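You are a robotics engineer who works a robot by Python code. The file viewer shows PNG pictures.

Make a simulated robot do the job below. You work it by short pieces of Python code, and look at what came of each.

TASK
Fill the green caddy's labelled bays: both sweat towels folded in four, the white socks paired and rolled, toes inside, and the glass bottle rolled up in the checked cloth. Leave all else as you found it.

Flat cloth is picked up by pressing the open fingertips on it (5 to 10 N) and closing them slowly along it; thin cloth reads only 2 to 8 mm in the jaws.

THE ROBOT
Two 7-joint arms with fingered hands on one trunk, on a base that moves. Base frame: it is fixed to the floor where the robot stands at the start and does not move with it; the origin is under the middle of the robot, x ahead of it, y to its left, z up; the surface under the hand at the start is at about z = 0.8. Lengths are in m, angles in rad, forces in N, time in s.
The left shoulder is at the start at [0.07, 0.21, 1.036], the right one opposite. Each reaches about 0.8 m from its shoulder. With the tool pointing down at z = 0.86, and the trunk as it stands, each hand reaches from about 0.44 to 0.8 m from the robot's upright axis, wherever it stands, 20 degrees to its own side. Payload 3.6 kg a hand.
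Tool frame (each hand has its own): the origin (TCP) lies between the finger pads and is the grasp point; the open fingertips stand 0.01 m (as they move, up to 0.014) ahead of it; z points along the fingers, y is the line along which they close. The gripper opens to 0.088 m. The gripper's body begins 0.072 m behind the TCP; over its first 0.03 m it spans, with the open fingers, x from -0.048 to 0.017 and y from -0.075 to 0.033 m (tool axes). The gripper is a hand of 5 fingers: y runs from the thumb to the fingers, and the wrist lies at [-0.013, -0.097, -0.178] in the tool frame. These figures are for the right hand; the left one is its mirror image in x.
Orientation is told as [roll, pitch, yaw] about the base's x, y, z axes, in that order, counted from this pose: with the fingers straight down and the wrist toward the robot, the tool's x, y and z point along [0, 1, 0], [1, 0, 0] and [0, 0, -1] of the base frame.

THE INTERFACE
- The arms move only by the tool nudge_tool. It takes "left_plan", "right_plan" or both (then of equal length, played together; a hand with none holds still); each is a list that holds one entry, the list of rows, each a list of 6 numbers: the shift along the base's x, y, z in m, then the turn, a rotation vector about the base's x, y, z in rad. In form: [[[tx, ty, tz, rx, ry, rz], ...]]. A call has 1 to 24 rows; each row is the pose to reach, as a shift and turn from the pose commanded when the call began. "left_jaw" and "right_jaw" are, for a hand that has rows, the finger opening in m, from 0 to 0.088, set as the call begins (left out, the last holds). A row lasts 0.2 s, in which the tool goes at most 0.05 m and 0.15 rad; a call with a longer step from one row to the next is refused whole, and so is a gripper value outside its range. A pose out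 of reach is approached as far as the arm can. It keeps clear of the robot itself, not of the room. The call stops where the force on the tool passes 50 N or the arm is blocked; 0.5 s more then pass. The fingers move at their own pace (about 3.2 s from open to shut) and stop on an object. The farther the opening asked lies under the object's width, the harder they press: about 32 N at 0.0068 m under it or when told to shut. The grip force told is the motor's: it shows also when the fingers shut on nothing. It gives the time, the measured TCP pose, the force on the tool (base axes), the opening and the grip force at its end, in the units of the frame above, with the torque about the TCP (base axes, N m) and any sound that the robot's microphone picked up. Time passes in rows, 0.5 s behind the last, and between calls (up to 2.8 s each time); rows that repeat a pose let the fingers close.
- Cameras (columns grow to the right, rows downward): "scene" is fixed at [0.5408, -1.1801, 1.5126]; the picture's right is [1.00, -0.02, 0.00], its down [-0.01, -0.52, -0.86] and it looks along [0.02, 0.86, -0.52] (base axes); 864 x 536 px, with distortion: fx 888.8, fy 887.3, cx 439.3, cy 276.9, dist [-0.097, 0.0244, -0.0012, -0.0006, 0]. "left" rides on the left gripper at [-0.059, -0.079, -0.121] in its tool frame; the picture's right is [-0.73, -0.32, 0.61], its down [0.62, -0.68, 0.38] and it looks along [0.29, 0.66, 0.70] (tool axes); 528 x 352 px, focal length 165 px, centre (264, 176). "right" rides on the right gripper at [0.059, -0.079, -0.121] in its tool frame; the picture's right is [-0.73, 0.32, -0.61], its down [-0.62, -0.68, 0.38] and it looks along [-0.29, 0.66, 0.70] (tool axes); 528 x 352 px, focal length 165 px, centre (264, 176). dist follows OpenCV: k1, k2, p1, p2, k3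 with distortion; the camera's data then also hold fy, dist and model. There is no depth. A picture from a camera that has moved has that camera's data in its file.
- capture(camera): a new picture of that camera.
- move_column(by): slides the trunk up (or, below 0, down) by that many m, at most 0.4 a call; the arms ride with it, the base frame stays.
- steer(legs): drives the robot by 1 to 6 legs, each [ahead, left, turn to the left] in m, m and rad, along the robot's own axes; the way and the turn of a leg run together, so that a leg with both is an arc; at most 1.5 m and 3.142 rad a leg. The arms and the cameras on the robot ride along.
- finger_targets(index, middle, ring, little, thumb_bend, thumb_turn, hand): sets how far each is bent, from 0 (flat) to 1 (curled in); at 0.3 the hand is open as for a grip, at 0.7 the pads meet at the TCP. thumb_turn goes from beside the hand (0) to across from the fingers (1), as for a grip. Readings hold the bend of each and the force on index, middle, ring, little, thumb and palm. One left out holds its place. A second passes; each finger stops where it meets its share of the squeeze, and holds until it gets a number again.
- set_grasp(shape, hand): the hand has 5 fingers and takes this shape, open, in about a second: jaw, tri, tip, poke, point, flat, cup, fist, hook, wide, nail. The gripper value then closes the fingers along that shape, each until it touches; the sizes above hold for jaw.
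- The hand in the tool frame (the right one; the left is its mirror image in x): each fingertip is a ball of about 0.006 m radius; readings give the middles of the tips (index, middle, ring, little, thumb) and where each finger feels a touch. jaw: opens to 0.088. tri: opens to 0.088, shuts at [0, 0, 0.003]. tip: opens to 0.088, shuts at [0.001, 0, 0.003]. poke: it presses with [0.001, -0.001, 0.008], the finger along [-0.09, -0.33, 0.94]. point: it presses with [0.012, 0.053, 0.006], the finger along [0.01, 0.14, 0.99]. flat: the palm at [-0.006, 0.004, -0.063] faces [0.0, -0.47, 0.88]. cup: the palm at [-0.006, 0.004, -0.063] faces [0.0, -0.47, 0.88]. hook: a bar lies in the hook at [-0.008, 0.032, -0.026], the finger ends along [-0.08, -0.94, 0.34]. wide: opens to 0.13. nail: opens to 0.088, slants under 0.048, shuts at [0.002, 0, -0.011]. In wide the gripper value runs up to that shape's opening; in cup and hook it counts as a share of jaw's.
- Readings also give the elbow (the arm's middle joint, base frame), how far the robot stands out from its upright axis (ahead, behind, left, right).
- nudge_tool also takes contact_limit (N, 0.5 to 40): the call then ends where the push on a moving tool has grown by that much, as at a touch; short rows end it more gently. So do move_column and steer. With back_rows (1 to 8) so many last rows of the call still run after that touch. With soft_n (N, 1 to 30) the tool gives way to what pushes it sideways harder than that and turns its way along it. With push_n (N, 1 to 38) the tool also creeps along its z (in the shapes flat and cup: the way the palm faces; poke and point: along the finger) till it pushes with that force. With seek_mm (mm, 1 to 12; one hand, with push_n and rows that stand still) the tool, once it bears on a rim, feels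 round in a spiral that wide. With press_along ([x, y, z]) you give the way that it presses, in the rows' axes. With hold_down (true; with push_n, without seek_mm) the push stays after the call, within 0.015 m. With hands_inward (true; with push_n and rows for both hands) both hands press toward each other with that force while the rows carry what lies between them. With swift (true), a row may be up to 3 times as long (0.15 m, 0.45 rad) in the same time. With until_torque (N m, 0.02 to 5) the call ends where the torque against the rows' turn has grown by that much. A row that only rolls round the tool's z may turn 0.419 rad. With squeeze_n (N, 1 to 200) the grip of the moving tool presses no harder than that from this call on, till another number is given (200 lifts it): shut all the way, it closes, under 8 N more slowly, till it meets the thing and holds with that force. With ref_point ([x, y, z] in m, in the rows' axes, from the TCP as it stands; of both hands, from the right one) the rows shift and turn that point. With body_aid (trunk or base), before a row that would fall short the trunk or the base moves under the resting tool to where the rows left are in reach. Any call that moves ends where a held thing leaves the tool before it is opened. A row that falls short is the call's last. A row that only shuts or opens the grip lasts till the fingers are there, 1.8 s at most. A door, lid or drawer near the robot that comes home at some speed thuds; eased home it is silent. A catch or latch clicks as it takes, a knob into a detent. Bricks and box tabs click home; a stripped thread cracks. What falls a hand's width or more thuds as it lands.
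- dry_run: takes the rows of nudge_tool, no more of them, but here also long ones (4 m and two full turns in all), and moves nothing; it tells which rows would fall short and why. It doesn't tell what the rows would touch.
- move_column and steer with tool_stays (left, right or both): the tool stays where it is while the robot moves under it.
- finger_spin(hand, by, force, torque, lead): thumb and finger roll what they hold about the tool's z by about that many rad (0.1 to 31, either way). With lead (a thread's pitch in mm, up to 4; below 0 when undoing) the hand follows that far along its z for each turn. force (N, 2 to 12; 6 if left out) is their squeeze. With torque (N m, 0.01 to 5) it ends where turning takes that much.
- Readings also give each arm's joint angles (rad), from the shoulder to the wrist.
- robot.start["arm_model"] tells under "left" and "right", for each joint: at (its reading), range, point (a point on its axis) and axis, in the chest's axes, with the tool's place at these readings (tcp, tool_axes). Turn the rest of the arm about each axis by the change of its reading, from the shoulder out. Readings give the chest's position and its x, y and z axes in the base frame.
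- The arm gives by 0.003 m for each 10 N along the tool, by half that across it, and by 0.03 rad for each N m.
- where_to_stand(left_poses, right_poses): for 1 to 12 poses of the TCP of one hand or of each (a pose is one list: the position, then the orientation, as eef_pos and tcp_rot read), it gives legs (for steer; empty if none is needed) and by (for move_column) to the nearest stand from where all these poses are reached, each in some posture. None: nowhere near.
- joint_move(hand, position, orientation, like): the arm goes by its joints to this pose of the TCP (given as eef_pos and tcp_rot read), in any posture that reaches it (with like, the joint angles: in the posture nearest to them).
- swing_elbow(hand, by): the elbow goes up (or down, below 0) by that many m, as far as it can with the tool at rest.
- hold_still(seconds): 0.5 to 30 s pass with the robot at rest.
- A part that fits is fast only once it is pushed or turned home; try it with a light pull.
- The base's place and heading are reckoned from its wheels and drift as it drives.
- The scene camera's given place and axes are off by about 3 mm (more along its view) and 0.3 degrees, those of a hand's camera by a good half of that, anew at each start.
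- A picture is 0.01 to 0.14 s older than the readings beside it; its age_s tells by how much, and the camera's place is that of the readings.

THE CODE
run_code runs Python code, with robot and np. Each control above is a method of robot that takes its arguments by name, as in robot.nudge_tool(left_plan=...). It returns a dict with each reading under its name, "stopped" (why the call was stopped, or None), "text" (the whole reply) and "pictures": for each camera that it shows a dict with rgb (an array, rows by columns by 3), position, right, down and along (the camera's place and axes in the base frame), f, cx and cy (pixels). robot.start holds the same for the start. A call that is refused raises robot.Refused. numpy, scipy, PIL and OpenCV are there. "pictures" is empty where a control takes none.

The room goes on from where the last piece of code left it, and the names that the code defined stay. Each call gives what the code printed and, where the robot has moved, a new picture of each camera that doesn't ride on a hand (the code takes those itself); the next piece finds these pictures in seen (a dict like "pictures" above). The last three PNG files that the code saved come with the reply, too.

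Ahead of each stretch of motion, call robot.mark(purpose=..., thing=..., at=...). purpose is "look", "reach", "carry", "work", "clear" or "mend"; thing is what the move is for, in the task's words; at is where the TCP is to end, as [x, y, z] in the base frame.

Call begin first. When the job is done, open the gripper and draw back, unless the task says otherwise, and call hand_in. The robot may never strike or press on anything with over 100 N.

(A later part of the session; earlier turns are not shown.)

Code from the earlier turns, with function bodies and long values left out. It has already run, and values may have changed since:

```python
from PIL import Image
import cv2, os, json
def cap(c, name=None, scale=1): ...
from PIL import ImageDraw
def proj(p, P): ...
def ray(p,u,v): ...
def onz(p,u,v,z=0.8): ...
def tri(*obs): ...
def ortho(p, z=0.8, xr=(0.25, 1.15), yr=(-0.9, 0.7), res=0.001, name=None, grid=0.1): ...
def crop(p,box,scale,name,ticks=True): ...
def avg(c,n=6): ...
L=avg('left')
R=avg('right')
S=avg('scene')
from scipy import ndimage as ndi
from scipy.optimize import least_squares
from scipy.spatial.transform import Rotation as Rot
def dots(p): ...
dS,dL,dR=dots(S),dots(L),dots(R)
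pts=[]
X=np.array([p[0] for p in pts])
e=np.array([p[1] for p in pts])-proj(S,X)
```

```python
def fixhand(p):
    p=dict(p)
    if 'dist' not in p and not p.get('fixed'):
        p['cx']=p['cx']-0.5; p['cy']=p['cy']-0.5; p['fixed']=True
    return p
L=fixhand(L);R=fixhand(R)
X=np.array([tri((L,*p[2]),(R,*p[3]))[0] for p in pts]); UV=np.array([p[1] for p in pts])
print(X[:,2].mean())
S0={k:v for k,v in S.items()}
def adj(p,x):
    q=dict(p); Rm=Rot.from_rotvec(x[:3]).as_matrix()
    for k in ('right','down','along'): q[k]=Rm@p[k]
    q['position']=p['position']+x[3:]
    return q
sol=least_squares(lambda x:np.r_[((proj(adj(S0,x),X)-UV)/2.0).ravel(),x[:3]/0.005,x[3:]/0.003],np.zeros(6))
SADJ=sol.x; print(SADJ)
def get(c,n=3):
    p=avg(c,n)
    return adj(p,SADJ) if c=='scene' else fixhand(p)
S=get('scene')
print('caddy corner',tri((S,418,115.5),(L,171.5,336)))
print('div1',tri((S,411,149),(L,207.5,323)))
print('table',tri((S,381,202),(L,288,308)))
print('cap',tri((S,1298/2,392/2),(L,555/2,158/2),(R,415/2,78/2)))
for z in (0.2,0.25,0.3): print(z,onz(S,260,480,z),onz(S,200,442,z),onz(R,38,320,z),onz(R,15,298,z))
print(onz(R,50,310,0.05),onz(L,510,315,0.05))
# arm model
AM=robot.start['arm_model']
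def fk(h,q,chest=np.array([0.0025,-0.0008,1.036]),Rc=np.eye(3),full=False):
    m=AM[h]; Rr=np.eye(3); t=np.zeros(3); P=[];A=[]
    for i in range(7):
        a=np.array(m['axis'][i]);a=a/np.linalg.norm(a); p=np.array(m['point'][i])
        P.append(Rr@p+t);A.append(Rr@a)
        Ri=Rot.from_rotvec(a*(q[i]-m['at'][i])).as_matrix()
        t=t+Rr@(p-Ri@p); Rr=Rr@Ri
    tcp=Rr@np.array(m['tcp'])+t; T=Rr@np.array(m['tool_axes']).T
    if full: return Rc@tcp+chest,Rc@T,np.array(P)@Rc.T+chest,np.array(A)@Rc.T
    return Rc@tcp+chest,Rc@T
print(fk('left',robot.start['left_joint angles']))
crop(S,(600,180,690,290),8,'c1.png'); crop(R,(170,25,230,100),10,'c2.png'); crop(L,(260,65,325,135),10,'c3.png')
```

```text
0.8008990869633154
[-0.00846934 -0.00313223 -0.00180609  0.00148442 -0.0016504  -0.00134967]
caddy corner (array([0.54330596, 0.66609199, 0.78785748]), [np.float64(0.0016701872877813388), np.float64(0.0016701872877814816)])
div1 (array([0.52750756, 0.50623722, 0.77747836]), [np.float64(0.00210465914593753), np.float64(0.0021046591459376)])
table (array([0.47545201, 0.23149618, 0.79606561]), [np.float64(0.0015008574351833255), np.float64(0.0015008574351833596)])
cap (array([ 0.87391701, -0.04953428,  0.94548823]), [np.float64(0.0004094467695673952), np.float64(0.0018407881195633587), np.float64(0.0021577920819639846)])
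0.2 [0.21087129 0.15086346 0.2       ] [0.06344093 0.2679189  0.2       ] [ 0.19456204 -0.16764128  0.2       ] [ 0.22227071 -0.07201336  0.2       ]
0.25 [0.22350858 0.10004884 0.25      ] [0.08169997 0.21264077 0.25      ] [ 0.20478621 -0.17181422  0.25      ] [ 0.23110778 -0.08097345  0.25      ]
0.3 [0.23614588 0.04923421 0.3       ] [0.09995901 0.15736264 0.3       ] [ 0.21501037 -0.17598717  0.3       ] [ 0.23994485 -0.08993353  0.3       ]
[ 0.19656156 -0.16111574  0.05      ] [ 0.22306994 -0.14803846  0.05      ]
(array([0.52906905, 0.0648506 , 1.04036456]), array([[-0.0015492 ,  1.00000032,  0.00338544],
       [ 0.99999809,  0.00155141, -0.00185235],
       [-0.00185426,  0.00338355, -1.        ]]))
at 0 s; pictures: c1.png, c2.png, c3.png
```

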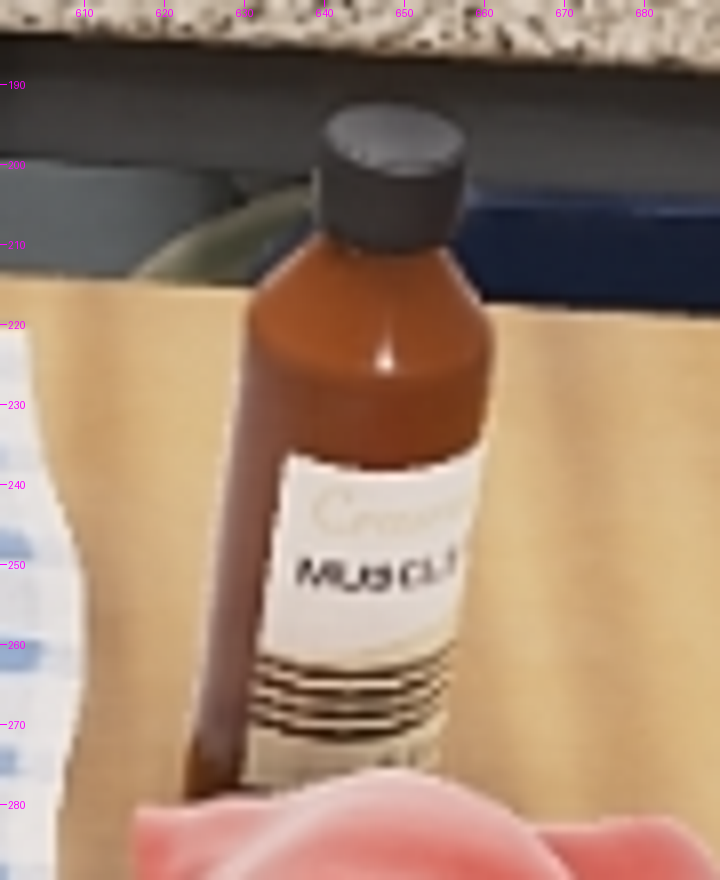

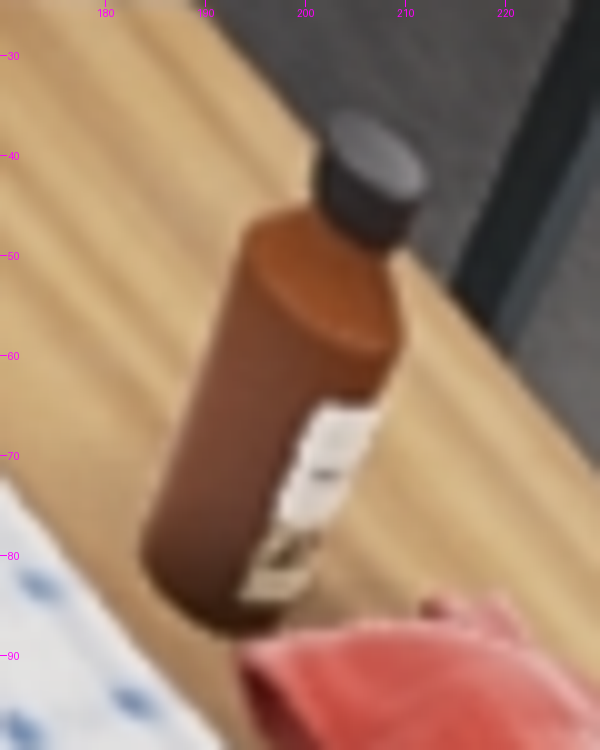

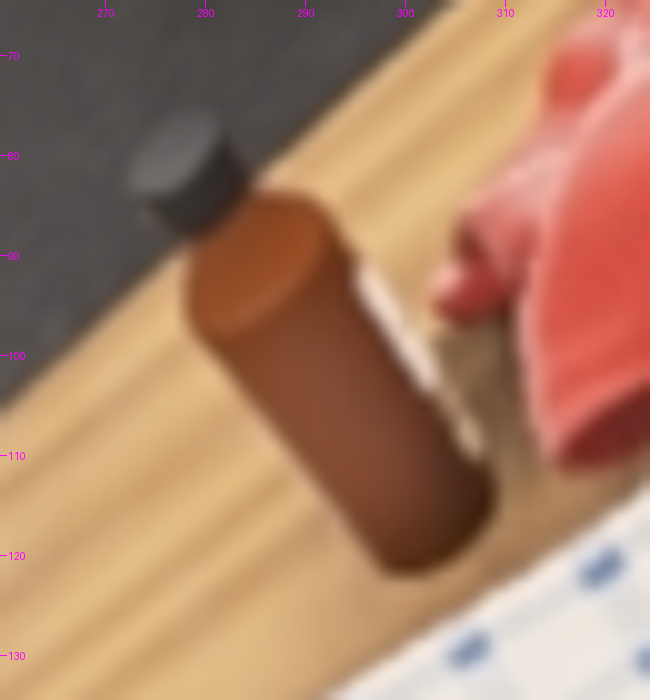

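```python
from scipy.interpolate import CubicSpline, PchipInterpolator
from scipy.spatial.transform import Slerp
np.set_printoptions(precision=4,suppress=True,linewidth=160)
R0=np.array([[0,1,0],[1,0,0],[0,0,-1.]]).T
def rpy2R(e): return Rot.from_euler('xyz',e).as_matrix()@R0
def R2rpy(Rm): return Rot.from_matrix(Rm@R0.T).as_euler('xyz')
def ori(yaw=0,pitch=0,roll=0):
    # degrees. pitch>0: fingers tilt forward (away from the wrist side); roll>0: fingers tilt to the left
    return Rot.from_euler('z',yaw,degrees=True).as_matrix()@Rot.from_euler('y',-pitch,degrees=True).as_matrix()@Rot.from_euler('x',roll,degrees=True).as_matrix()@R0
ST=dict(robot.start)
def upd(r):
    global ST
    for k,v in r.items():
        if k!='pictures': ST[k]=v
    return r
def pose(h): return np.array(ST[h+'_eef_pos'],float), rpy2R(ST[h+'_tcp_rot'])
def show(r=None,hs=('left','right')):
    print('t',ST['time'],'stopped:',ST['stopped'],'base',ST['robot x, y, heading'],'chest z',ST['chest position'][2])
    for h in hs:
        print(' ',h,ST[h+'_eef_pos'],np.degrees(ST[h+'_tcp_rot']).round(1),'F',ST[h+'_ft_force'],'open',ST[h+'_opening'],'grip',ST[h+'_gripper_force'],'ff',ST[h+'_finger forces'],'q',ST[h+'_joint angles'],'elb',ST[h+'_elbow'])
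def chest_of(x,y,hd,z): 
    Rc=Rot.from_euler('z',hd,degrees=True).as_matrix()
    return np.array([x,y,z])+Rc@np.array([0.0035,0,0]),Rc
def ik(h,p,Rm,stand,q0,it=60):
    c,Rc=chest_of(*stand); rg=np.array(AM[h]['range']); q=np.array(q0,float); mid=rg.mean(1); half=(rg[:,1]-rg[:,0])/2
    for k in range(it):
        t,T,P,A=fk(h,q,c,Rc,True)
        e=np.r_[p-t,0.3*Rot.from_matrix(Rm@T.T).as_rotvec()]
        J=np.vstack([np.cross(A,t-P).T,0.3*A.T])
        Ji=J.T@np.linalg.inv(J@J.T+1e-4*np.eye(6))
        g=-((q-mid)/half)**5*0.25*(k<it-8)
        dq=Ji@e+(np.eye(7)-Ji@J)@g
        dq*=min(1,0.3/(np.abs(dq).max()+1e-9))
        q=np.clip(q+dq,rg[:,0]+0.02,rg[:,1]-0.02)
    t,T,P,A=fk(h,q,c,Rc,True)
    err=np.linalg.norm(p-t)+0.3*np.linalg.norm(Rot.from_matrix(Rm@T.T).as_rotvec())
    return q,err,np.minimum(q-rg[:,0],rg[:,1]-q).min(),P[3]
def chain(h,poses,stand,q0=None):
    q=ST[h+'_joint angles'] if q0 is None else q0
    for p,Rm in poses:
        q,err,mg,el=ik(h,np.array(p,float),Rm,stand,q)
        print('  ',np.round(p,3),'err %.3f margin %.2f'%(err,mg),q.round(2),'elbow',el.round(2))
    return q
def side(h,heading,down):
    # handshake pose: index up, tool z at heading, pitched down
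    s=1 if h=='left' else -1
    return ori(yaw=heading+90*s,roll=-s*(90-down))
print(side('left',-60,10))
for stand in [(0.10,0.0,-9,1.036),(0.10,0.0,-9,1.12),(0.12,-0.05,-9,1.15)]:
    print(stand)
    chain('left',[((0.7,0.08,0.97),ori(yaw=10,roll=-45)),((0.874,-0.05,0.875),side('left',-60,10)),((0.72,0.02,0.92),ori(yaw=10,roll=-35)),((0.6,0.055,0.825),ori(yaw=-9,roll=10)),((0.5,0.16,0.81),ori(yaw=-9)),((0.65,0.14,0.83),ori(yaw=-9)),((0.53,0.06,0.83),ori(yaw=-9,pitch=-28+0)),],stand)
```

```text
[[-0.0868  0.866   0.4924]
 [ 0.1504  0.5    -0.8529]
 [-0.9848  0.     -0.1736]]
(0.1, 0.0, -9, 1.036)
   [0.7  0.08 0.97] err 0.000 margin 0.54 [ 1.54  1.09 -1.38  1.96  1.14 -0.88  1.62] elbow [0.41 0.43 1.04]
   [ 0.874 -0.05   0.875] err 0.000 margin 0.52 [ 0.81  0.12 -0.44  1.12  0.13 -0.42  1.73] elbow [0.44 0.18 0.84]
   [0.72 0.02 0.92] err 0.000 margin 0.38 [ 1.5   0.83 -1.42  1.83  0.97 -1.03  1.67] elbow [0.46 0.37 1.03]
   [0.6   0.055 0.825] err 0.000 margin 0.13 [ 1.95  0.63 -2.12  2.16  0.97 -1.29  1.61] elbow [0.47 0.32 1.12]
   [0.5  0.16 0.81] err 0.096 margin 0.02 [ 1.4   1.36 -1.64  2.49  0.71 -1.33  1.39] elbow [0.34 0.47 1.02]
   [0.65 0.14 0.83] err 0.000 margin 0.25 [ 1.59  1.07 -1.69  2.07  0.94 -1.16  1.15] elbow [0.41 0.42 1.04]
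   [0.53 0.06 0.83] err 0.000 margin 0.19 [ 1.95  0.73 -2.03  2.09  1.56 -1.23  1.32] elbow [0.46 0.35 1.12]
(0.1, 0.0, -9, 1.12)
   [0.7  0.08 0.97] err 0.000 margin 0.54 [ 1.26  1.09 -1.31  1.97  0.91 -0.77  1.68] elbow [0.4  0.43 1.08]
   [ 0.874 -0.05   0.875] err 0.000 margin 0.46 [ 0.76  0.06 -0.4   0.88  0.12 -0.16  1.66] elbow [0.43 0.17 0.92]
   [0.72 0.02 0.92] err 0.000 margin 0.40 [ 1.14  0.79 -1.21  1.81  0.74 -1.01  1.62] elbow [0.45 0.36 1.03]
   [0.6   0.055 0.825] err 0.000 margin 0.09 [ 1.64  0.64 -2.06  2.08  0.71 -1.32  1.64] elbow [0.49 0.32 1.12]
   [0.5  0.16 0.81] err 0.009 margin 0.02 [ 0.94  1.28 -1.52  2.49  0.37 -1.25  1.43] elbow [0.34 0.47 1.05]
   [0.65 0.14 0.83] err 0.000 margin 0.31 [ 1.22  1.04 -1.53  2.    0.71 -1.1   1.17] elbow [0.41 0.42 1.06]
   [0.53 0.06 0.83] err 0.000 margin 0.22 [ 1.67  0.73 -1.98  2.05  1.31 -1.19  1.38] elbow [0.47 0.34 1.13]
(0.12, -0.05, -9, 1.15)
   [0.7  0.08 0.97] err 0.000 margin 0.49 [ 1.17  1.25 -1.32  2.02  0.92 -0.62  1.63] elbow [0.38 0.41 1.11]
   [ 0.874 -0.05   0.875] err 0.000 margin 0.60 [ 0.64  0.19 -0.44  1.02  0.25 -0.13  1.63] elbow [0.43 0.16 0.92]
   [0.72 0.02 0.92] err 0.000 margin 0.45 [ 0.92  0.92 -1.04  1.91  0.71 -0.96  1.54] elbow [0.43 0.35 1.04]
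   [0.6   0.055 0.825] err 0.000 margin 0.05 [ 1.39  0.86 -1.9   2.18  0.51 -1.36  1.52] elbow [0.47 0.33 1.1 ]
   [0.5  0.16 0.81] err 0.000 margin 0.03 [ 0.62  1.46 -1.36  2.49  0.21 -1.04  1.44] elbow [0.31 0.44 1.1 ]
   [0.65 0.14 0.83] err 0.000 margin 0.39 [ 0.93  1.17 -1.3   2.04  0.64 -1.02  1.08] elbow [0.39 0.4  1.07]
   [0.53 0.06 0.83] err 0.000 margin 0.20 [ 1.51  0.92 -1.92  2.15  1.16 -1.22  1.32] elbow [0.46 0.34 1.13]
at 0 s; pictures: none, as the robot has not moved
```

```python
u=np.array([0.988,-0.156,0]); u/=np.linalg.norm(u); v=np.array([-u[1],u[0],0]); ez=np.array([0,0,1.])
C0=np.array([0.478,0.075,0.8])
def cp(s,t=0,z=0): return C0+s*u+t*v+z*ez
def score(h,poses,stand):
    q=ST[h+'_joint angles']; out=[]
    for p,Rm in poses:
        q,err,mg,el=ik(h,np.array(p,float),Rm,stand,q,40)
        mg=min(mg,q[3]-0.3)
        out.append(mg if err<0.002 else -err*10)
    return np.array(out)
PL=[((0.874,-0.05,0.875),side('left',-45,8)),(cp(0.13,-0.01,0.025),ori(-9,0,8)),(cp(0.03,0.085,0.01),ori(-29)),(cp(0.16,0.085,0.03),ori(-29)),(cp(0.08,0,0.04),ori(-9,28)),(cp(0.42,0,0.04),ori(-9,28))]
PR=[(cp(0.03,-0.085,0.01),ori(11)),(cp(0.16,-0.085,0.03),ori(11))]
import itertools
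res=[]
for x,y,hd,z in itertools.product((0.03,0.06,0.09),(-0.05,0.03,0.1),(-25,-9),(1.04,1.12)):
    a=score('left',PL,(x,y,hd,z)); b=score('right',PR,(x,y,hd,z))
    res.append((min(a.min(),b.min()),(x,y,hd,z),a.round(2),b.round(2)))
res.sort(key=lambda r:-r[0])
for r in res[:12]: print(r)
```

```text
(np.float64(-0.9196543950872476), (0.09, 0.1, -9, 1.04), array([ 0.16,  0.17,  0.1 ,  0.37, -0.45,  0.14]), array([-0.42, -0.92]))
(np.float64(-1.3316483164148665), (0.06, 0.1, -9, 1.04), array([-0.44,  0.13,  0.21,  0.4 , -0.64, -0.39]), array([-0.57, -1.33]))
(np.float64(-1.7797643386909334), (0.03, 0.1, -9, 1.04), array([-1.14,  0.19,  0.32,  0.42, -0.6 , -0.79]), array([-0.78, -1.78]))
(np.float64(-2.1119756153583373), (0.09, 0.03, -9, 1.04), array([ 0.29,  0.15,  0.05,  0.39, -1.45,  0.53]), array([-1.9 , -2.11]))
(np.float64(-2.4365052116189108), (0.06, 0.03, -9, 1.04), array([ 0.23,  0.17,  0.16,  0.42, -0.92,  0.05]), array([-1.98, -2.44]))
(np.float64(-2.6168360306885488), (0.03, 0.1, -9, 1.12), array([-1.67,  0.11,  0.37,  0.48,  0.07, -0.8 ]), array([-1.9 , -2.62]))
(np.float64(-2.7990985429056545), (0.03, 0.03, -9, 1.04), array([-0.28,  0.16,  0.28,  0.44, -0.41, -0.36]), array([-2.12, -2.8 ]))
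(np.float64(-2.9218705853577593), (0.09, 0.03, -9, 1.12), array([0.11, 0.1 , 0.16, 0.48, 0.12, 0.3 ]), array([-2.92, -2.92]))
(np.float64(-3.2029299244654794), (0.06, 0.03, -9, 1.12), array([-1.76,  0.1 ,  0.26,  0.5 ,  0.09, -0.24]), array([-2.96, -3.2 ]))
(np.float64(-3.3357569624786665), (0.09, 0.1, -25, 1.04), array([ 0.45,  0.07, -0.92,  0.31, -2.3 ,  0.53]), array([-2.39, -3.34]))
(np.float64(-3.4761376036699994), (0.09, -0.05, -9, 1.04), array([ 0.46,  0.11,  0.08,  0.44, -0.5 ,  0.72]), array([-3.48, -3.47]))
(np.float64(-3.722680609015687), (0.06, -0.05, -9, 1.04), array([0.42, 0.14, 0.19, 0.45, 0.03, 0.42]), array([-3.5 , -3.72]))
at 0 s; pictures: none, as the robot has not moved
```

```python
QN=np.array([1.5,0.8,-1.6,1.9,1.0,-1.0,1.3])
def score(h,poses,stand):
    out=[]
    for p,Rm in poses:
        best=-9
        for q0 in (QN,np.array([0.4,0.4,-0.4,1.6,0.3,-0.3,0.5])):
            q,err,mg,el=ik(h,np.array(p,float),Rm,stand,q0,40)
            mg=min(mg,q[3]-0.3)
            best=max(best,mg if err<0.002 else -err*10)
            if best>0.2: break
        out.append(best)
    return np.array(out)
res=[]
for x,y,hd,z in itertools.product((0.04,0.07,0.1),(-0.02,0.04,0.1),(-9,),(1.04,1.09,1.14)):
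    a=score('left',PL,(x,y,hd,z)); b=score('right',PR,(x,y,hd,z))
    res.append((round(min(a.min(),b.min()),2),(x,y,hd,z),a.round(2),b.round(2)))
res.sort(key=lambda r:-r[0])
for r in res[:8]: print(r)
def rel(h,p,Rm,base=None):
    p0,Rq=base or pose(h)
    return list(map(float,np.r_[np.array(p)-p0,Rot.from_matrix(Rm@Rq.T).as_rotvec()]))
print(robot.dry_run(right_plan=[[rel('right',(0.47,-0.05,0.9),ori(11)),rel('right',(0.46,-0.03,0.81),ori(11)),rel('right',(0.6,-0.05,0.83),ori(11))]])['text'])
```

```text
(np.float64(0.11), (0.07, -0.02, -9, 1.09), array([0.22, 0.15, 0.18, 0.53, 0.11, 0.34]), array([0.2 , 0.33]))
(np.float64(0.1), (0.1, -0.02, -9, 1.14), array([0.15, 0.1 , 0.17, 0.59, 0.14, 0.51]), array([0.12, 0.3 ]))
(np.float64(0.08), (0.1, 0.04, -9, 1.09), array([0.18, 0.14, 0.08, 0.44, 0.11, 0.49]), array([0.16, 0.32]))
(np.float64(0.07), (0.1, 0.1, -9, 1.04), array([0.15, 0.19, 0.07, 0.36, 0.07, 0.32]), array([0.14, 0.34]))
(np.float64(0.05), (0.07, 0.04, -9, 1.04), array([0.2 , 0.18, 0.13, 0.41, 0.05, 0.23]), array([0.23, 0.34]))
(np.float64(0.02), (0.1, -0.02, -9, 1.09), array([0.29, 0.11, 0.08, 0.51, 0.02, 0.66]), array([0.17, 0.3 ]))
(np.float64(0.02), (0.1, 0.04, -9, 1.04), array([0.26, 0.16, 0.02, 0.39, 0.03, 0.59]), array([0.21, 0.32]))
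(np.float64(0.01), (0.07, -0.02, -9, 1.14), array([0.16, 0.15, 0.27, 0.61, 0.22, 0.01]), array([0.16, 0.34]))
right hand would fall short: row 2, 3 (row 2: joint 1, 2 at its end (1 is at the shoulder); short by 0.075 m and 0.0 rad; another posture of the arm reaches the last pose; with body_aid the robot looks for a place from which the rows are in reach)
right fingertips at the last pose, as now bent (base frame): [[0.646, -0.035, 0.829], [0.65, -0.048, 0.828], [0.652, -0.062, 0.831], [0.653, -0.075, 0.847], [0.55, -0.059, 0.83]]
at 0 s; pictures: scene
```

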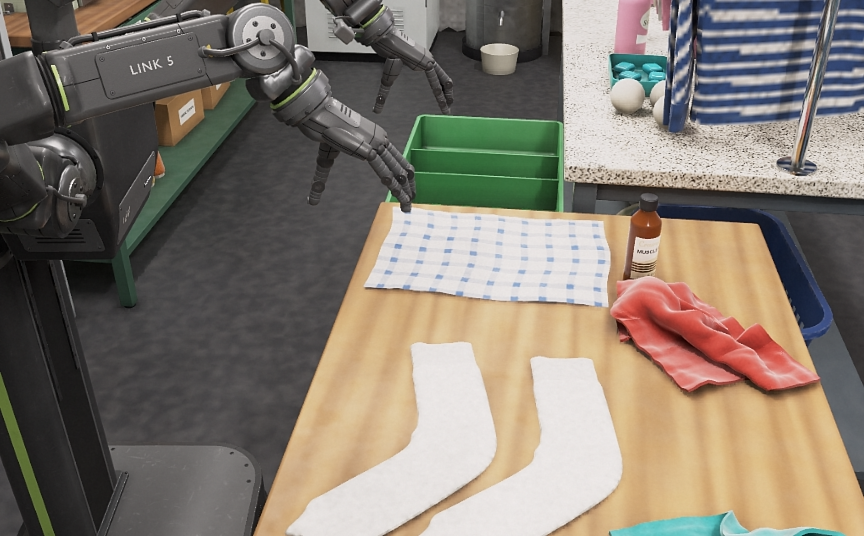

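```python
def resample(h,wps,start=None):
    p0,Rs=start or pose(h)
    P=np.array([p0]+[np.array(w[0],float) for w in wps]); Rl=Rot.from_matrix([Rs]+[w[1] for w in wps])
    d=np.array([max(np.linalg.norm(P[i+1]-P[i])/0.05,(Rl[i+1]*Rl[i].inv()).magnitude()/0.15,1e-3) for i in range(len(wps))])
    return P,Rl,d
def plan(paths,speed=0.8,n=None,ease=True,starts=None):
    # paths: {hand:[(p,R),...]}; smooth, synchronised rows
    data={h:resample(h,w,(starts or {}).get(h)) for h,w in paths.items()}
    same=len({len(w) for w in paths.values()})==1
    if same:
        dm=np.max([d[2] for d in data.values()],0); data={h:(a,b,dm) for h,(a,b,c) in data.items()}
    tot=max(d[2].sum() for d in data.values())
    N=n or max(2,int(np.ceil(tot/speed*(1.2 if ease else 1))))
    while True:
        t=np.arange(1,N+1)/N
        if ease:
            a=min(0.25,2.5/N); vv=1/(1-a)
            s=np.where(t<a,vv*t*t/(2*a),np.where(t>1-a,1-vv*(1-t)**2/(2*a),vv*(t-a/2)))
        else: s=t
        out={};ok=True
        for h,(P,Rl,d) in data.items():
            k=np.r_[0,np.cumsum(d)]/d.sum(); k[-1]=1
            pos=PchipInterpolator(k,P)(s) if len(P)>2 else P[0]+np.outer(s,P[1]-P[0])
            rr=Slerp(k,Rl)(np.clip(s,0,1))
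            out[h]=[(pos[i],rr[i].as_matrix()) for i in range(N)]
            pp=np.vstack([P[0],pos]); ra=Rot.concatenate([Rl[0],rr])
            if np.linalg.norm(np.diff(pp,axis=0),axis=1).max()>0.049 or (ra[1:]*ra[:-1].inv()).magnitude().max()>0.147: ok=False
        if ok: return out
        N+=1
def run(seq,jaw=None,hold=0,**kw):
    # seq: {hand:[(p,R) per row]}
    seq={h:list(s)+[s[-1]]*hold for h,s in seq.items()}
    N=len(next(iter(seq.values()))); nch=int(np.ceil(N/24)); sz=int(np.ceil(N/nch)); r=None
    base={h:pose(h) for h in seq}
    for c in range(nch):
        args={}
        for h,s in seq.items():
            args[h+'_plan']=[[rel(h,p,Rm,base[h]) for p,Rm in s[c*sz:(c+1)*sz]]]
            if jaw and h in jaw and c==0: args[h+'_jaw']=float(jaw[h])
        r=upd(robot.nudge_tool(**args,**kw))
        if r['stopped']: print('STOP',r['stopped']); break
        base={h:s[min(N,(c+1)*sz)-1] for h,s in seq.items()}
    return r
def go(left=None,right=None,jaw=None,speed=0.8,n=None,hold=0,ease=True,**kw):
    paths={h:w for h,w in (('left',left),('right',right)) if w}
    return run(plan(paths,speed,n,ease),jaw,hold,**kw)
def dry(left=None,right=None):
    a={h+'_plan':[[rel(h,p,Rm) for p,Rm in w]] for h,w in (('left',left),('right',right)) if w}
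    t=robot.dry_run(**a)['text']; print('\n'.join(l for l in t.split('\n') if 'fingertips at' not in l and 'pictures' not in l)); return t
def mark(purpose,thing,at): robot.mark(purpose=purpose,thing=thing,at=[round(float(x),3) for x in at])
B=np.array([0.874,-0.0495,0.875]); RB=side('left',-45,8)
pre=B-0.085*RB[:,2]+np.array([0,0,0.01])
mark('reach','glass bottle',pre)
upd(robot.steer(legs=[[0.077,-0.003,-0.156]])); show()
upd(robot.move_column(by=0.05)); show()
dry(left=[(pre,RB),(B,RB),(B+[-0.03,0.02,0.06],RB),(cp(0.13,0,0.025),ori(-9,0,8))])
```

```text
t 1.5 stopped: None base [0.0769, -0.0095, -0.155] chest z 1.0361
  left [0.6126, -0.0306, 1.0371] [ 0.1  0.3 -9.1] F [0.0, -0.4, -0.2] open 0.0878 grip 0.0 ff [0.0, 0.0, 0.0, 0.0, 0.0, 0.1] q [2.363, 0.471, -1.991, 1.758, 1.639, -1.203, 1.246] elb [0.403, 0.2689, 1.231]
  right [0.4998, -0.3905, 1.0767] [ 0.1  0.3 -9.1] F [-0.3, 0.1, 0.8] open 0.0878 grip 0.0 ff [0.0, 0.1, 0.0, 0.1, 0.1, 0.0] q [-0.124, 2.192, 0.478, 1.901, 1.897, -1.086, 0.623] elb [0.121, -0.474, 1.221]
t 2.8 stopped: None base [0.077, -0.0095, -0.155] chest z 1.0863
  left [0.611, -0.0303, 1.0876] [ 0.1  0.1 -9.1] F [-0.2, -0.9, 0.4] open 0.0878 grip 0.0 ff [0.1, 0.1, 0.1, 0.1, 0.0, 0.0] q [2.36, 0.473, -1.99, 1.759, 1.635, -1.203, 1.248] elb [0.403, 0.269, 1.281]
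  right [0.4984, -0.3902, 1.1274] [ 0.1  0.2 -9.1] F [0.1, -0.1, 0.1] open 0.0878 grip 0.1 ff [0.0, 0.0, 0.1, 0.1, 0.0, 0.0] q [-0.124, 2.192, 0.476, 1.902, 1.895, -1.086, 0.623] elb [0.121, -0.474, 1.271]
every row is in reach
at 3 s; pictures: scene
```

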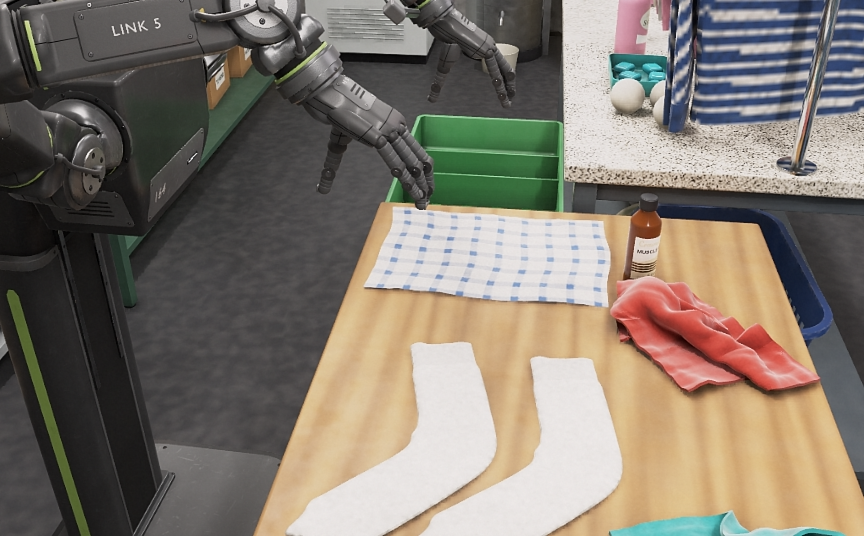

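```python
mid=np.array([0.75,0.02,0.97])
go(left=[(mid,Slerp([0,1],Rot.from_matrix([pose('left')[1],RB]))(0.75).as_matrix()),(pre,RB)],speed=0.9); show(hs=['left'])
L=get('left'); S=get('scene')
def draw(p,pts,name,scale=2,box=None):
    im=Image.fromarray(p['rgb']); box=box or (0,0,im.width,im.height); im=im.crop(box)
    im=im.resize((int(im.width*scale),int(im.height*scale)),Image.BICUBIC); dr=ImageDraw.Draw(im)
    for P in pts:
        a,b=proj(p,np.array(P,float)); a=(a+0.5-box[0])*scale; b=(b+0.5-box[1])*scale
        dr.ellipse([a-3,b-3,a+3,b+3],outline=(255,0,255))
    im.save(name)
def tips(h):
    p,Rm=pose(h); return p+np.array(ST[h+'_fingertips'])@Rm.T
draw(L,[(0.874,-0.0495,z) for z in (0.8,0.875,0.945)],'c1.png')
draw(S,list(tips('left'))+list(tips('right')),'c2.png',2)
```

```text
t 7.0 stopped: None base [0.077, -0.0095, -0.155] chest z 1.086
  left [0.814, 0.0106, 0.8975] [-82.1   0.2  45. ] F [-1.3, -0.4, 0.0] open 0.0878 grip 0.0 ff [0.0, 0.0, 0.1, 0.0, 0.0, 0.0] q [0.955, 0.562, -1.183, 1.443, -0.398, -0.812, 3.012] elb [0.427, 0.29, 0.937]
at 7 s; pictures: scene, c1.png, c2.png
```

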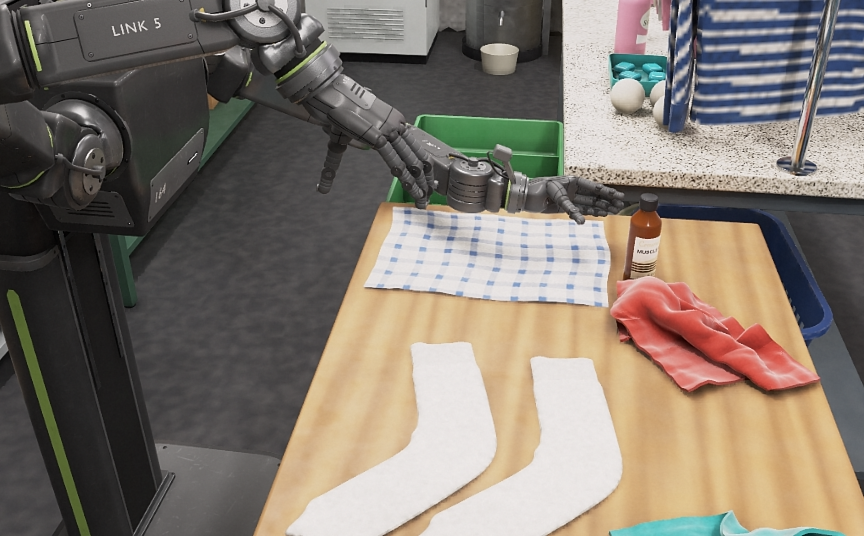

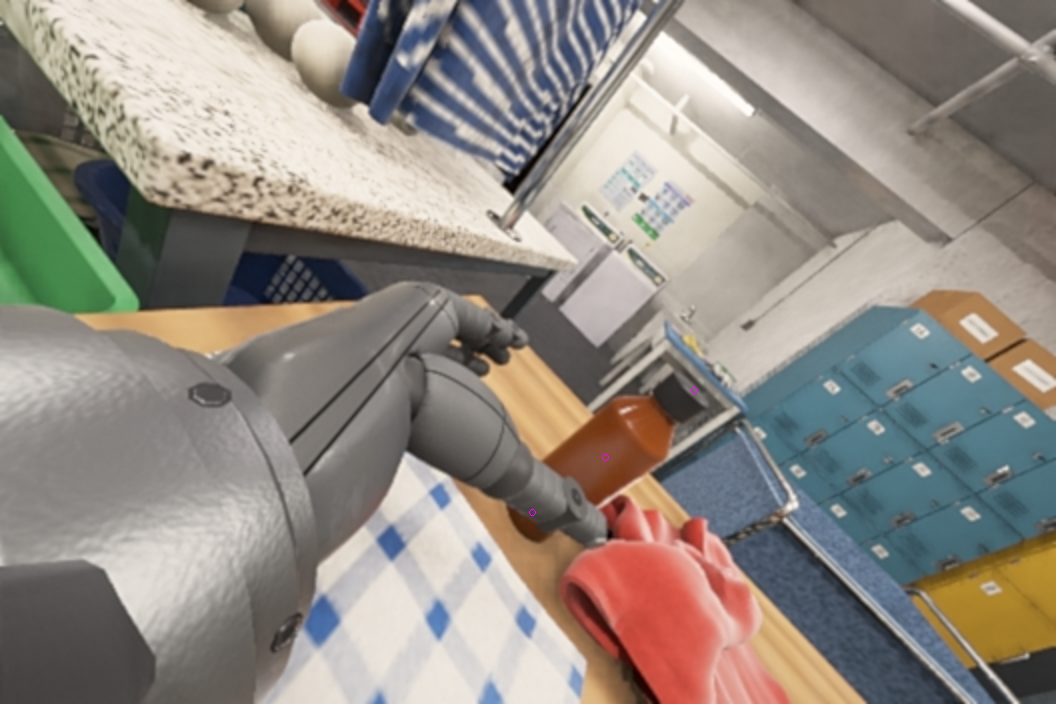

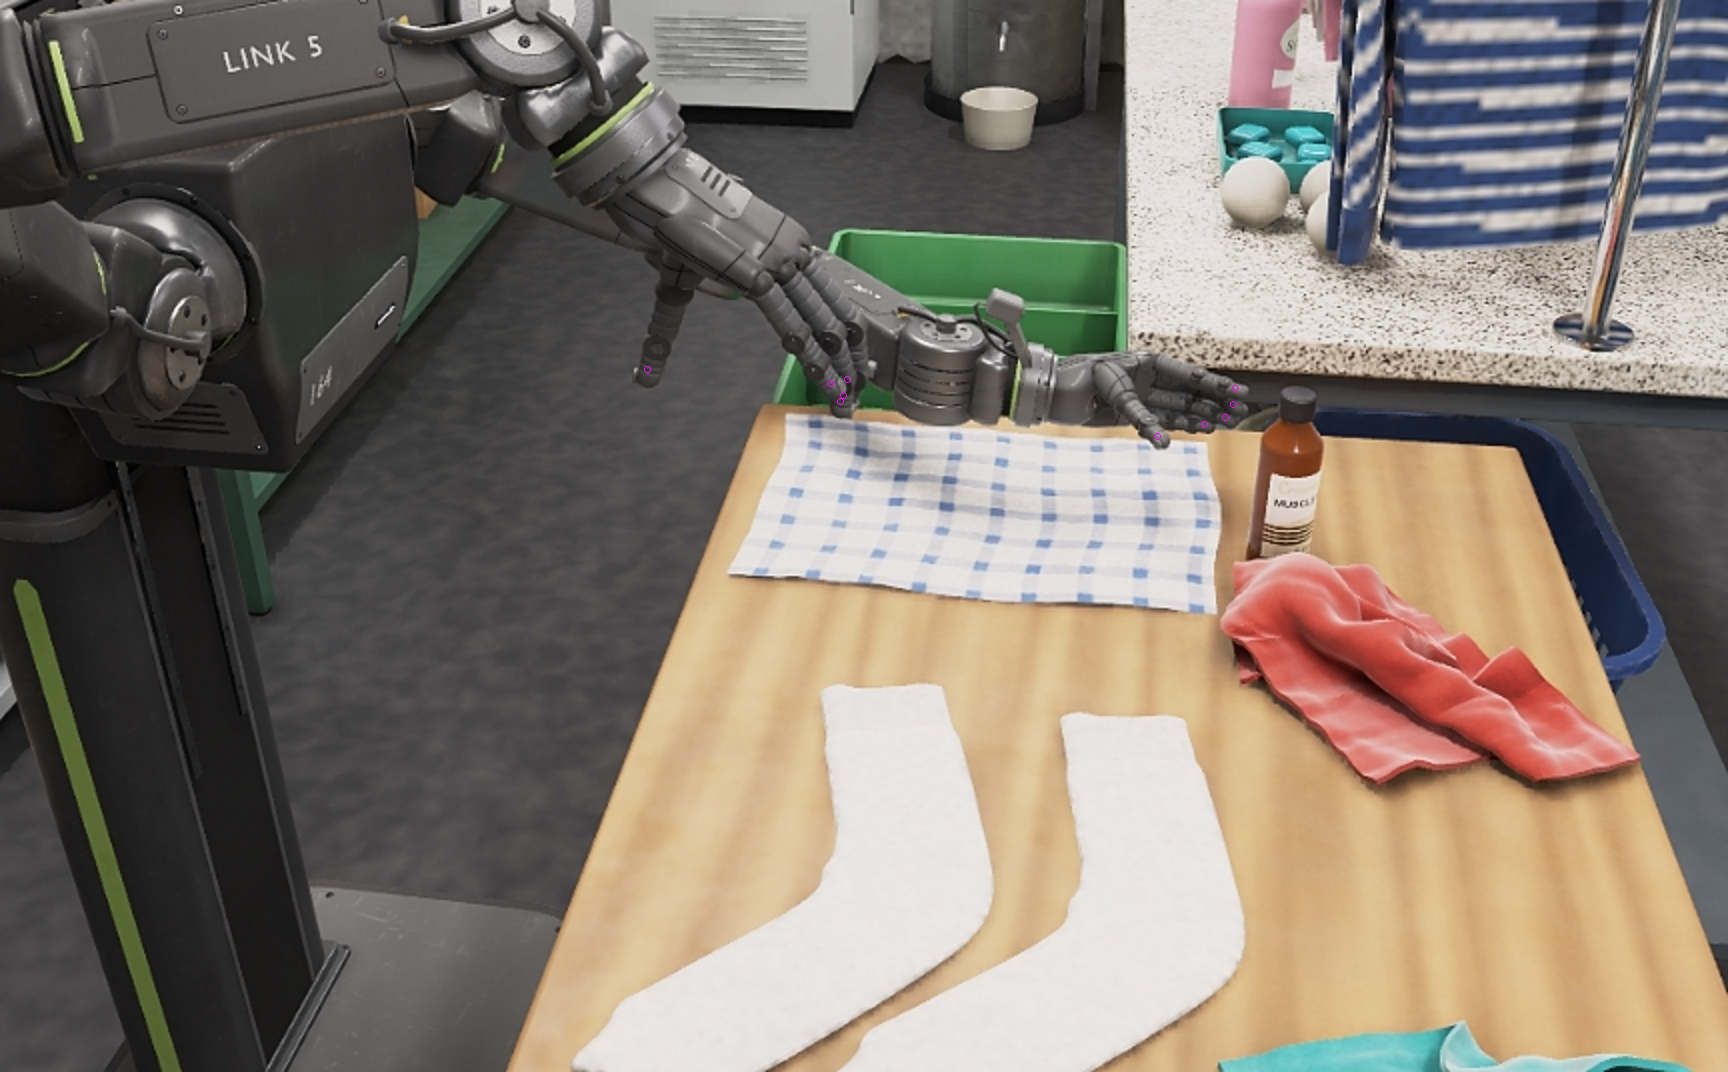

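```python
G=B+0.003*RB[:,2]
mark('reach','glass bottle',G)
go(left=[(G,RB)],jaw={'left':0.075},speed=0.5); show(hs=['left'])
r=run({'left':[(G,RB)]*3},jaw={'left':0.0},squeeze_n=20); show(hs=['left']); print(r['text'])
L=get('left'); draw(L,[],'c1.png')
```

```text
t 8.5 stopped: None base [0.077, -0.0095, -0.155] chest z 1.0863
  left [0.8756, -0.0515, 0.8745] [-81.8  -0.2  45.1] F [-1.5, 0.5, 0.1] open 0.0739 grip 0.0 ff [0.0, 0.0, 0.0, 0.0, 0.0, 0.0] q [0.951, 0.154, -0.902, 0.859, -0.667, -0.538, 2.96] elb [0.439, 0.171, 0.923]
t 9.7 stopped: None base [0.077, -0.0095, -0.155] chest z 1.0863
  left [0.8761, -0.0517, 0.8743] [-82.1   0.1  45. ] F [-1.6, 1.1, -0.1] open 0.0452 grip 0.0 ff [0.0, 0.0, 0.3, 0.0, 0.0, 0.1] q [0.951, 0.152, -0.899, 0.853, -0.672, -0.532, 2.969] elb [0.439, 0.17, 0.923]
time: 9.7
left_eef_pos: [0.8761, -0.0517, 0.8743]
left_tcp_rot: [-1.433, 0.002, 0.785]
left_ft_force: [-1.6, 1.1, -0.1]
left_mean force: [-1.85, 0.84, -0.26]
left_wrist_torque: [0.06, -0.09, -0.07]
left_opening: 0.0452
left_gripper_force: 0.0
left_shape: jaw
left_bend: [0.5, 0.5, 0.51, 0.51, 0.48, 1.0]
left_finger forces: [0.0, 0.0, 0.3, 0.0, 0.0, 0.1]
left_fingertips: [[-0.0047, 0.0286, 0.0033], [0.0095, 0.0265, 0.0029], [0.022, 0.0279, 0.0002], [0.036, 0.0286, -0.0099], [0.0005, -0.0289, 0.0027]]
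left_joint angles: [0.951, 0.152, -0.899, 0.853, -0.672, -0.532, 2.969]
left_elbow: [0.439, 0.17, 0.923]
right_eef_pos: [0.4984, -0.3904, 1.1275]
right_tcp_rot: [0.002, 0.002, -0.159]
right_ft_force: [-0.2, 0.4, 0.4]
right_mean force: [-0.25, 0.14, 0.23]
right_wrist_torque: [-0.06, -0.02, -0.03]
right_opening: 0.0878
right_gripper_force: 0.1
right_shape: jaw
right_bend: [0.3, 0.3, 0.3, 0.3, 0.3, 0.97]
right_finger forces: [0.0, 0.0, 0.0, 0.0, 0.0, 0.1]
right_fingertips: [[0.0045, 0.0493, 0.0018], [-0.0092, 0.0496, 0.0035], [-0.023, 0.0499, -0.0003], [-0.0355, 0.0475, -0.0156], [-0.0003, -0.0504, 0.0005]]
right_joint angles: [-0.124, 2.189, 0.48, 1.904, 1.894, -1.087, 0.625]
right_elbow: [0.121, -0.474, 1.271]
left joints allow a turn about the tool's z of: [0.0, -1.571]
trunk travel left (down, up): [-0.622, 0.318]
robot x, y, heading: [0.077, -0.0095, -0.155]
stands out: [0.82, 0.27, 0.31, 0.53]
chest position: [0.0786, -0.0104, 1.0863]
chest axes: [[0.9873, -0.1589, -0.0028], [0.1589, 0.9873, 0.001], [0.0026, -0.0014, 1.0]]
at 10 s; pictures: scene, c1.png
```

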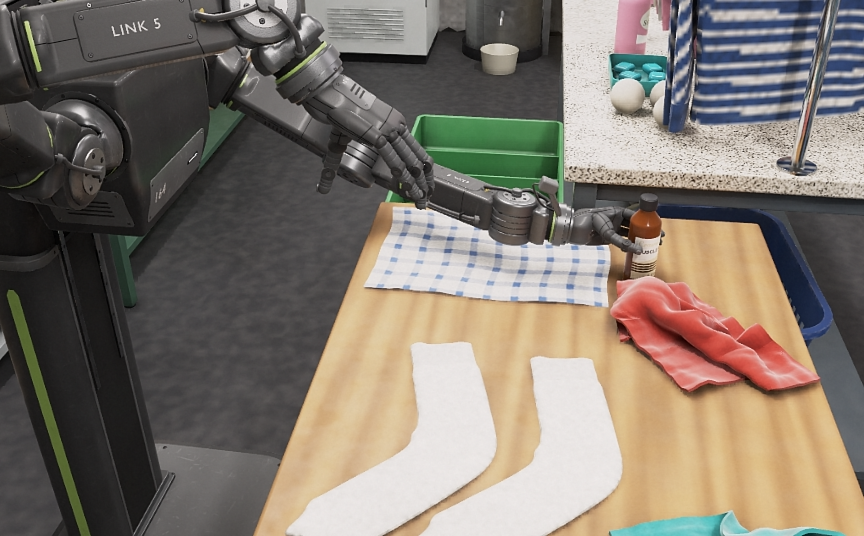

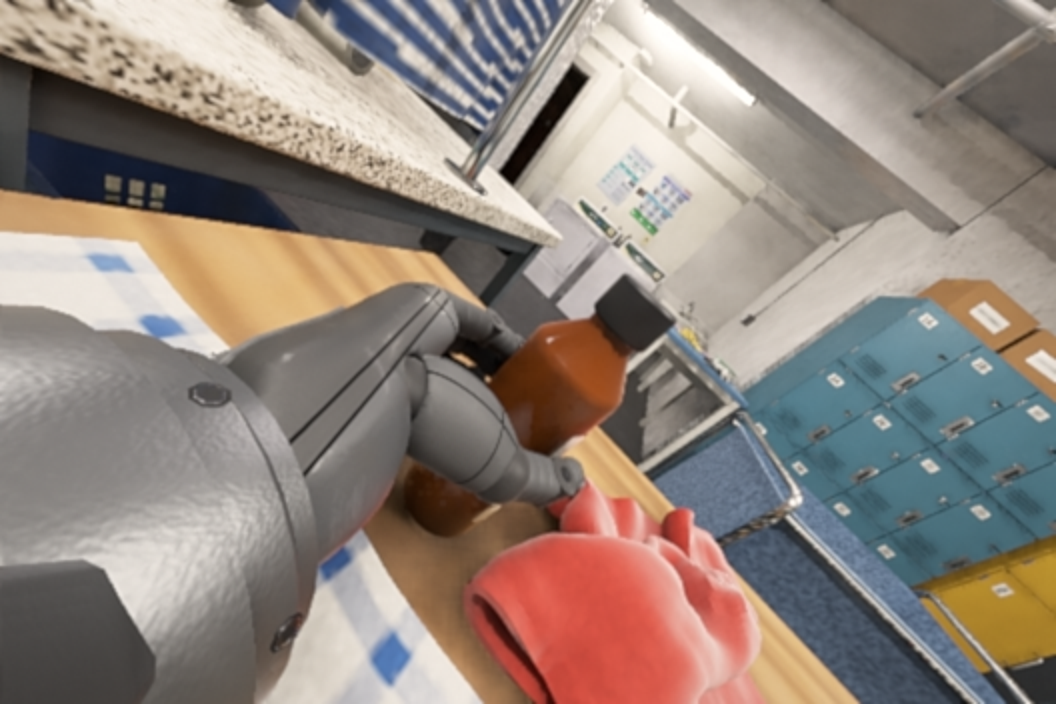

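```python
r=upd(robot.hold_still(seconds=0.5)); show(hs=['left']); print(ST['left_fingertips'])
if ST['left_gripper_force']>8:
    RLAY=ori(-9,0,8); LAY=cp(0.125,0,0.0245)+0.003*RLAY[:,2]
    mark('carry','glass bottle',LAY)
    sl=Slerp([0,1],Rot.from_matrix([RB,RLAY]))
    go(left=[(G+[-0.012,0.008,0.04],RB),((0.75,0.02,0.94),sl(0.45).as_matrix()),(LAY+[0.015,0,0.07],sl(0.95).as_matrix()),(LAY+[0,0,0.03],RLAY)],speed=0.8); show(hs=['left'])
    L=get('left'); S=get('scene')
    pp,Rm=pose('left'); ax=Rm@RB.T@ez; c=pp-0.003*Rm[:,2]
    draw(L,[c+ax*a for a in(-0.075,0,0.07)],'c1.png'); draw(S,[c+ax*a for a in(-0.075,0,0.07)],'c2.png',4,(340,100,680,330))
```

```text
t 10.3 stopped: None base [0.077, -0.0095, -0.155] chest z 1.0863
  left [0.876, -0.0519, 0.8745] [-82.    0.1  45. ] F [-2.4, 0.0, 0.6] open 0.0372 grip 19.7 ff [3.2, 2.0, 0.0, 1.1, 6.6, 0.0] q [0.951, 0.152, -0.899, 0.853, -0.672, -0.532, 2.969] elb [0.439, 0.17, 0.923]
[[-0.0052, 0.0222, 0.0032], [0.0088, 0.0223, 0.0029], [0.023, 0.0264, 0.0002], [0.0361, 0.0228, -0.0101], [-0.001, -0.0277, 0.0026]]
t 14.8 stopped: None base [0.077, -0.0095, -0.155] chest z 1.088
  left [0.6019, 0.0567, 0.852] [ 7.6  0.1 -9. ] F [0.2, -0.4, -2.2] open 0.0325 grip 20.2 ff [8.9, 6.0, 2.8, 1.9, 19.8, 0.0] q [1.627, 0.775, -1.829, 2.084, 0.824, -1.354, 1.419] elb [0.445, 0.342, 1.094]
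at 15 s; pictures: scene, c1.png, c2.png
```

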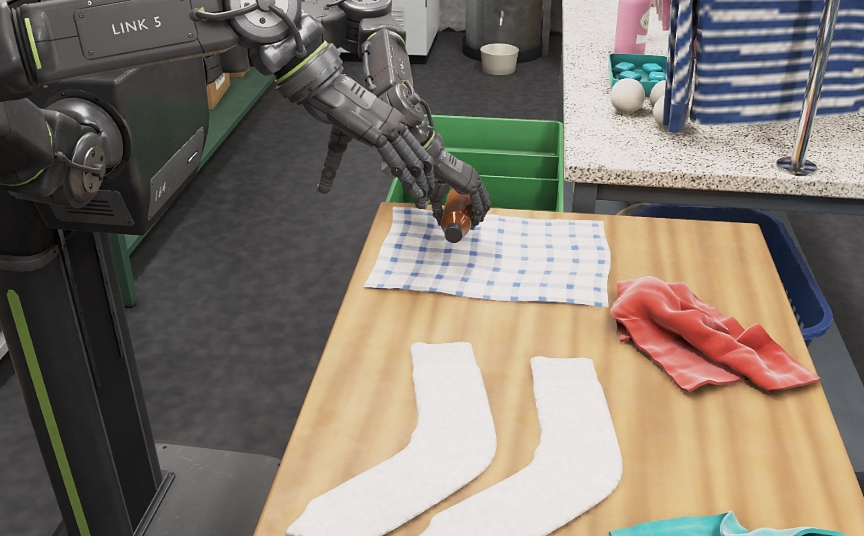

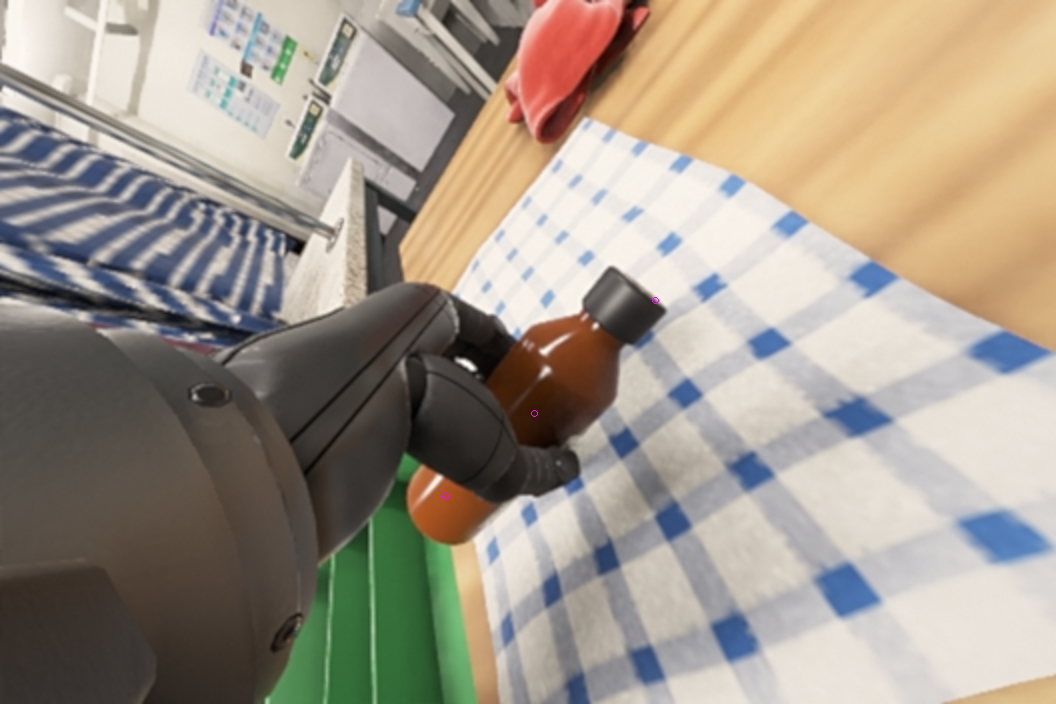

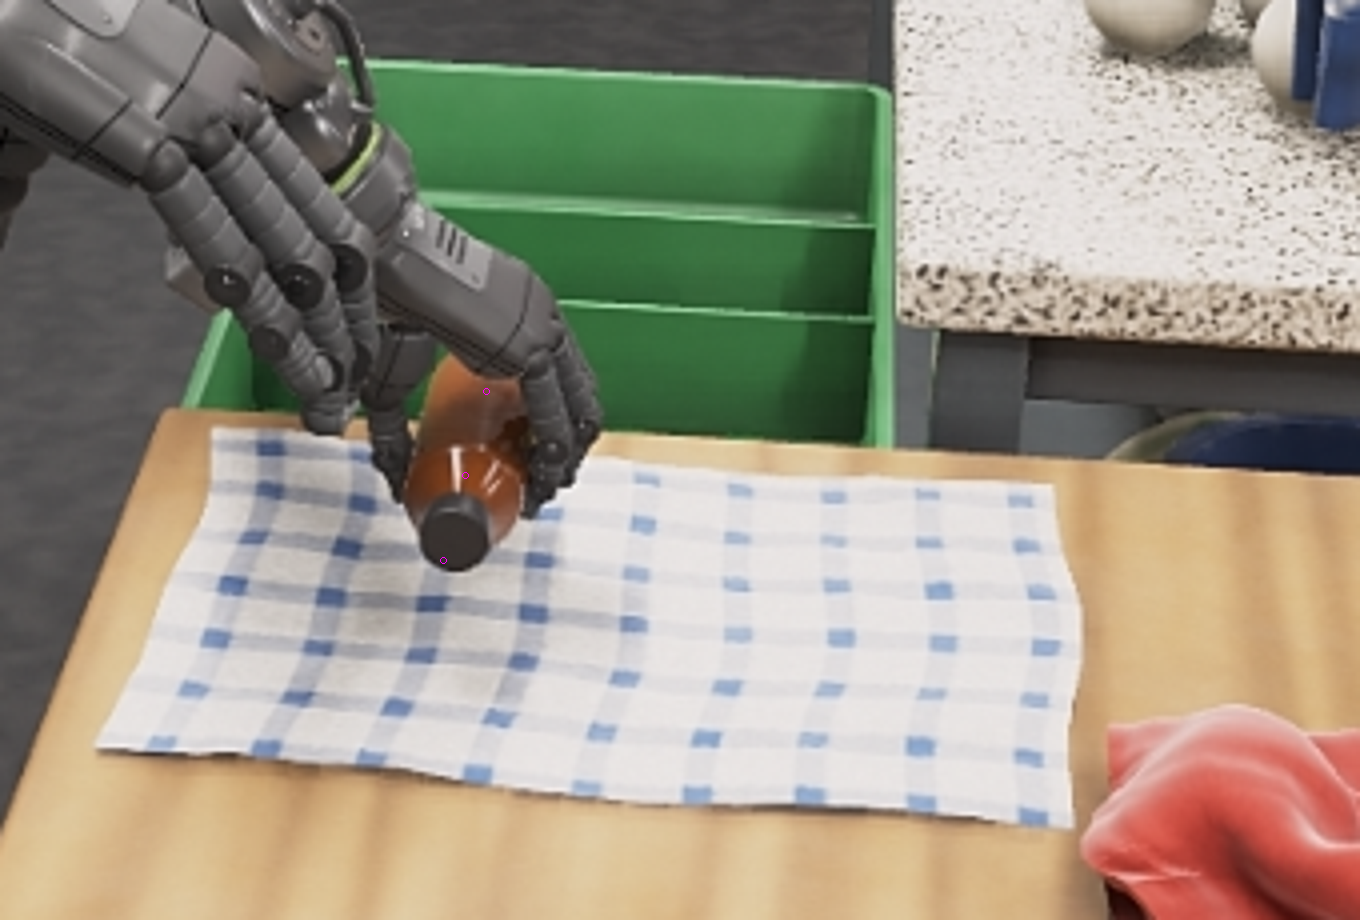

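```python
capc,res=tri((S,453.3,233.5),(L,318.8,144)); print(capc,res)
def rings(capc,yaw,tilt):
    a=np.array([np.cos(yaw)*np.cos(tilt),np.sin(yaw)*np.cos(tilt),np.sin(tilt)]); e1=np.cross(a,ez);e1/=np.linalg.norm(e1);e2=np.cross(a,e1)
    out=[]
    for d,rr in ((0,0.013),(0.017,0.013),(0.04,0.0222),(0.145,0.0222)):
        out+=[capc+a*d+rr*(np.cos(t)*e1+np.sin(t)*e2) for t in np.linspace(0,6.28,24)]
    return out,a
P_,a=rings(capc,np.radians(89),np.radians(0))
draw(L,P_,'c1.png',5,(180,110,360,290)); draw(S,P_,'c2.png',10,(420,170,500,260)); print(ST['left_fingertips'], tips('left'))
```

```text
[ 0.5944 -0.012   0.8647] [np.float64(0.0009911613871117074), np.float64(0.000991161387111819)]
[[-0.0054, 0.0208, 0.003], [0.0088, 0.0223, 0.0029], [0.0235, 0.0243, -0.0001], [0.0349, 0.0235, -0.0107], [-0.0008, -0.025, 0.0016]] [[0.6217 0.0486 0.8483]
 [0.6253 0.0622 0.8502]
 [0.6295 0.0759 0.8552]
 [0.6303 0.0858 0.8672]
 [0.5771 0.06   0.8504]]
at 15 s; pictures: c1.png, c2.png
```

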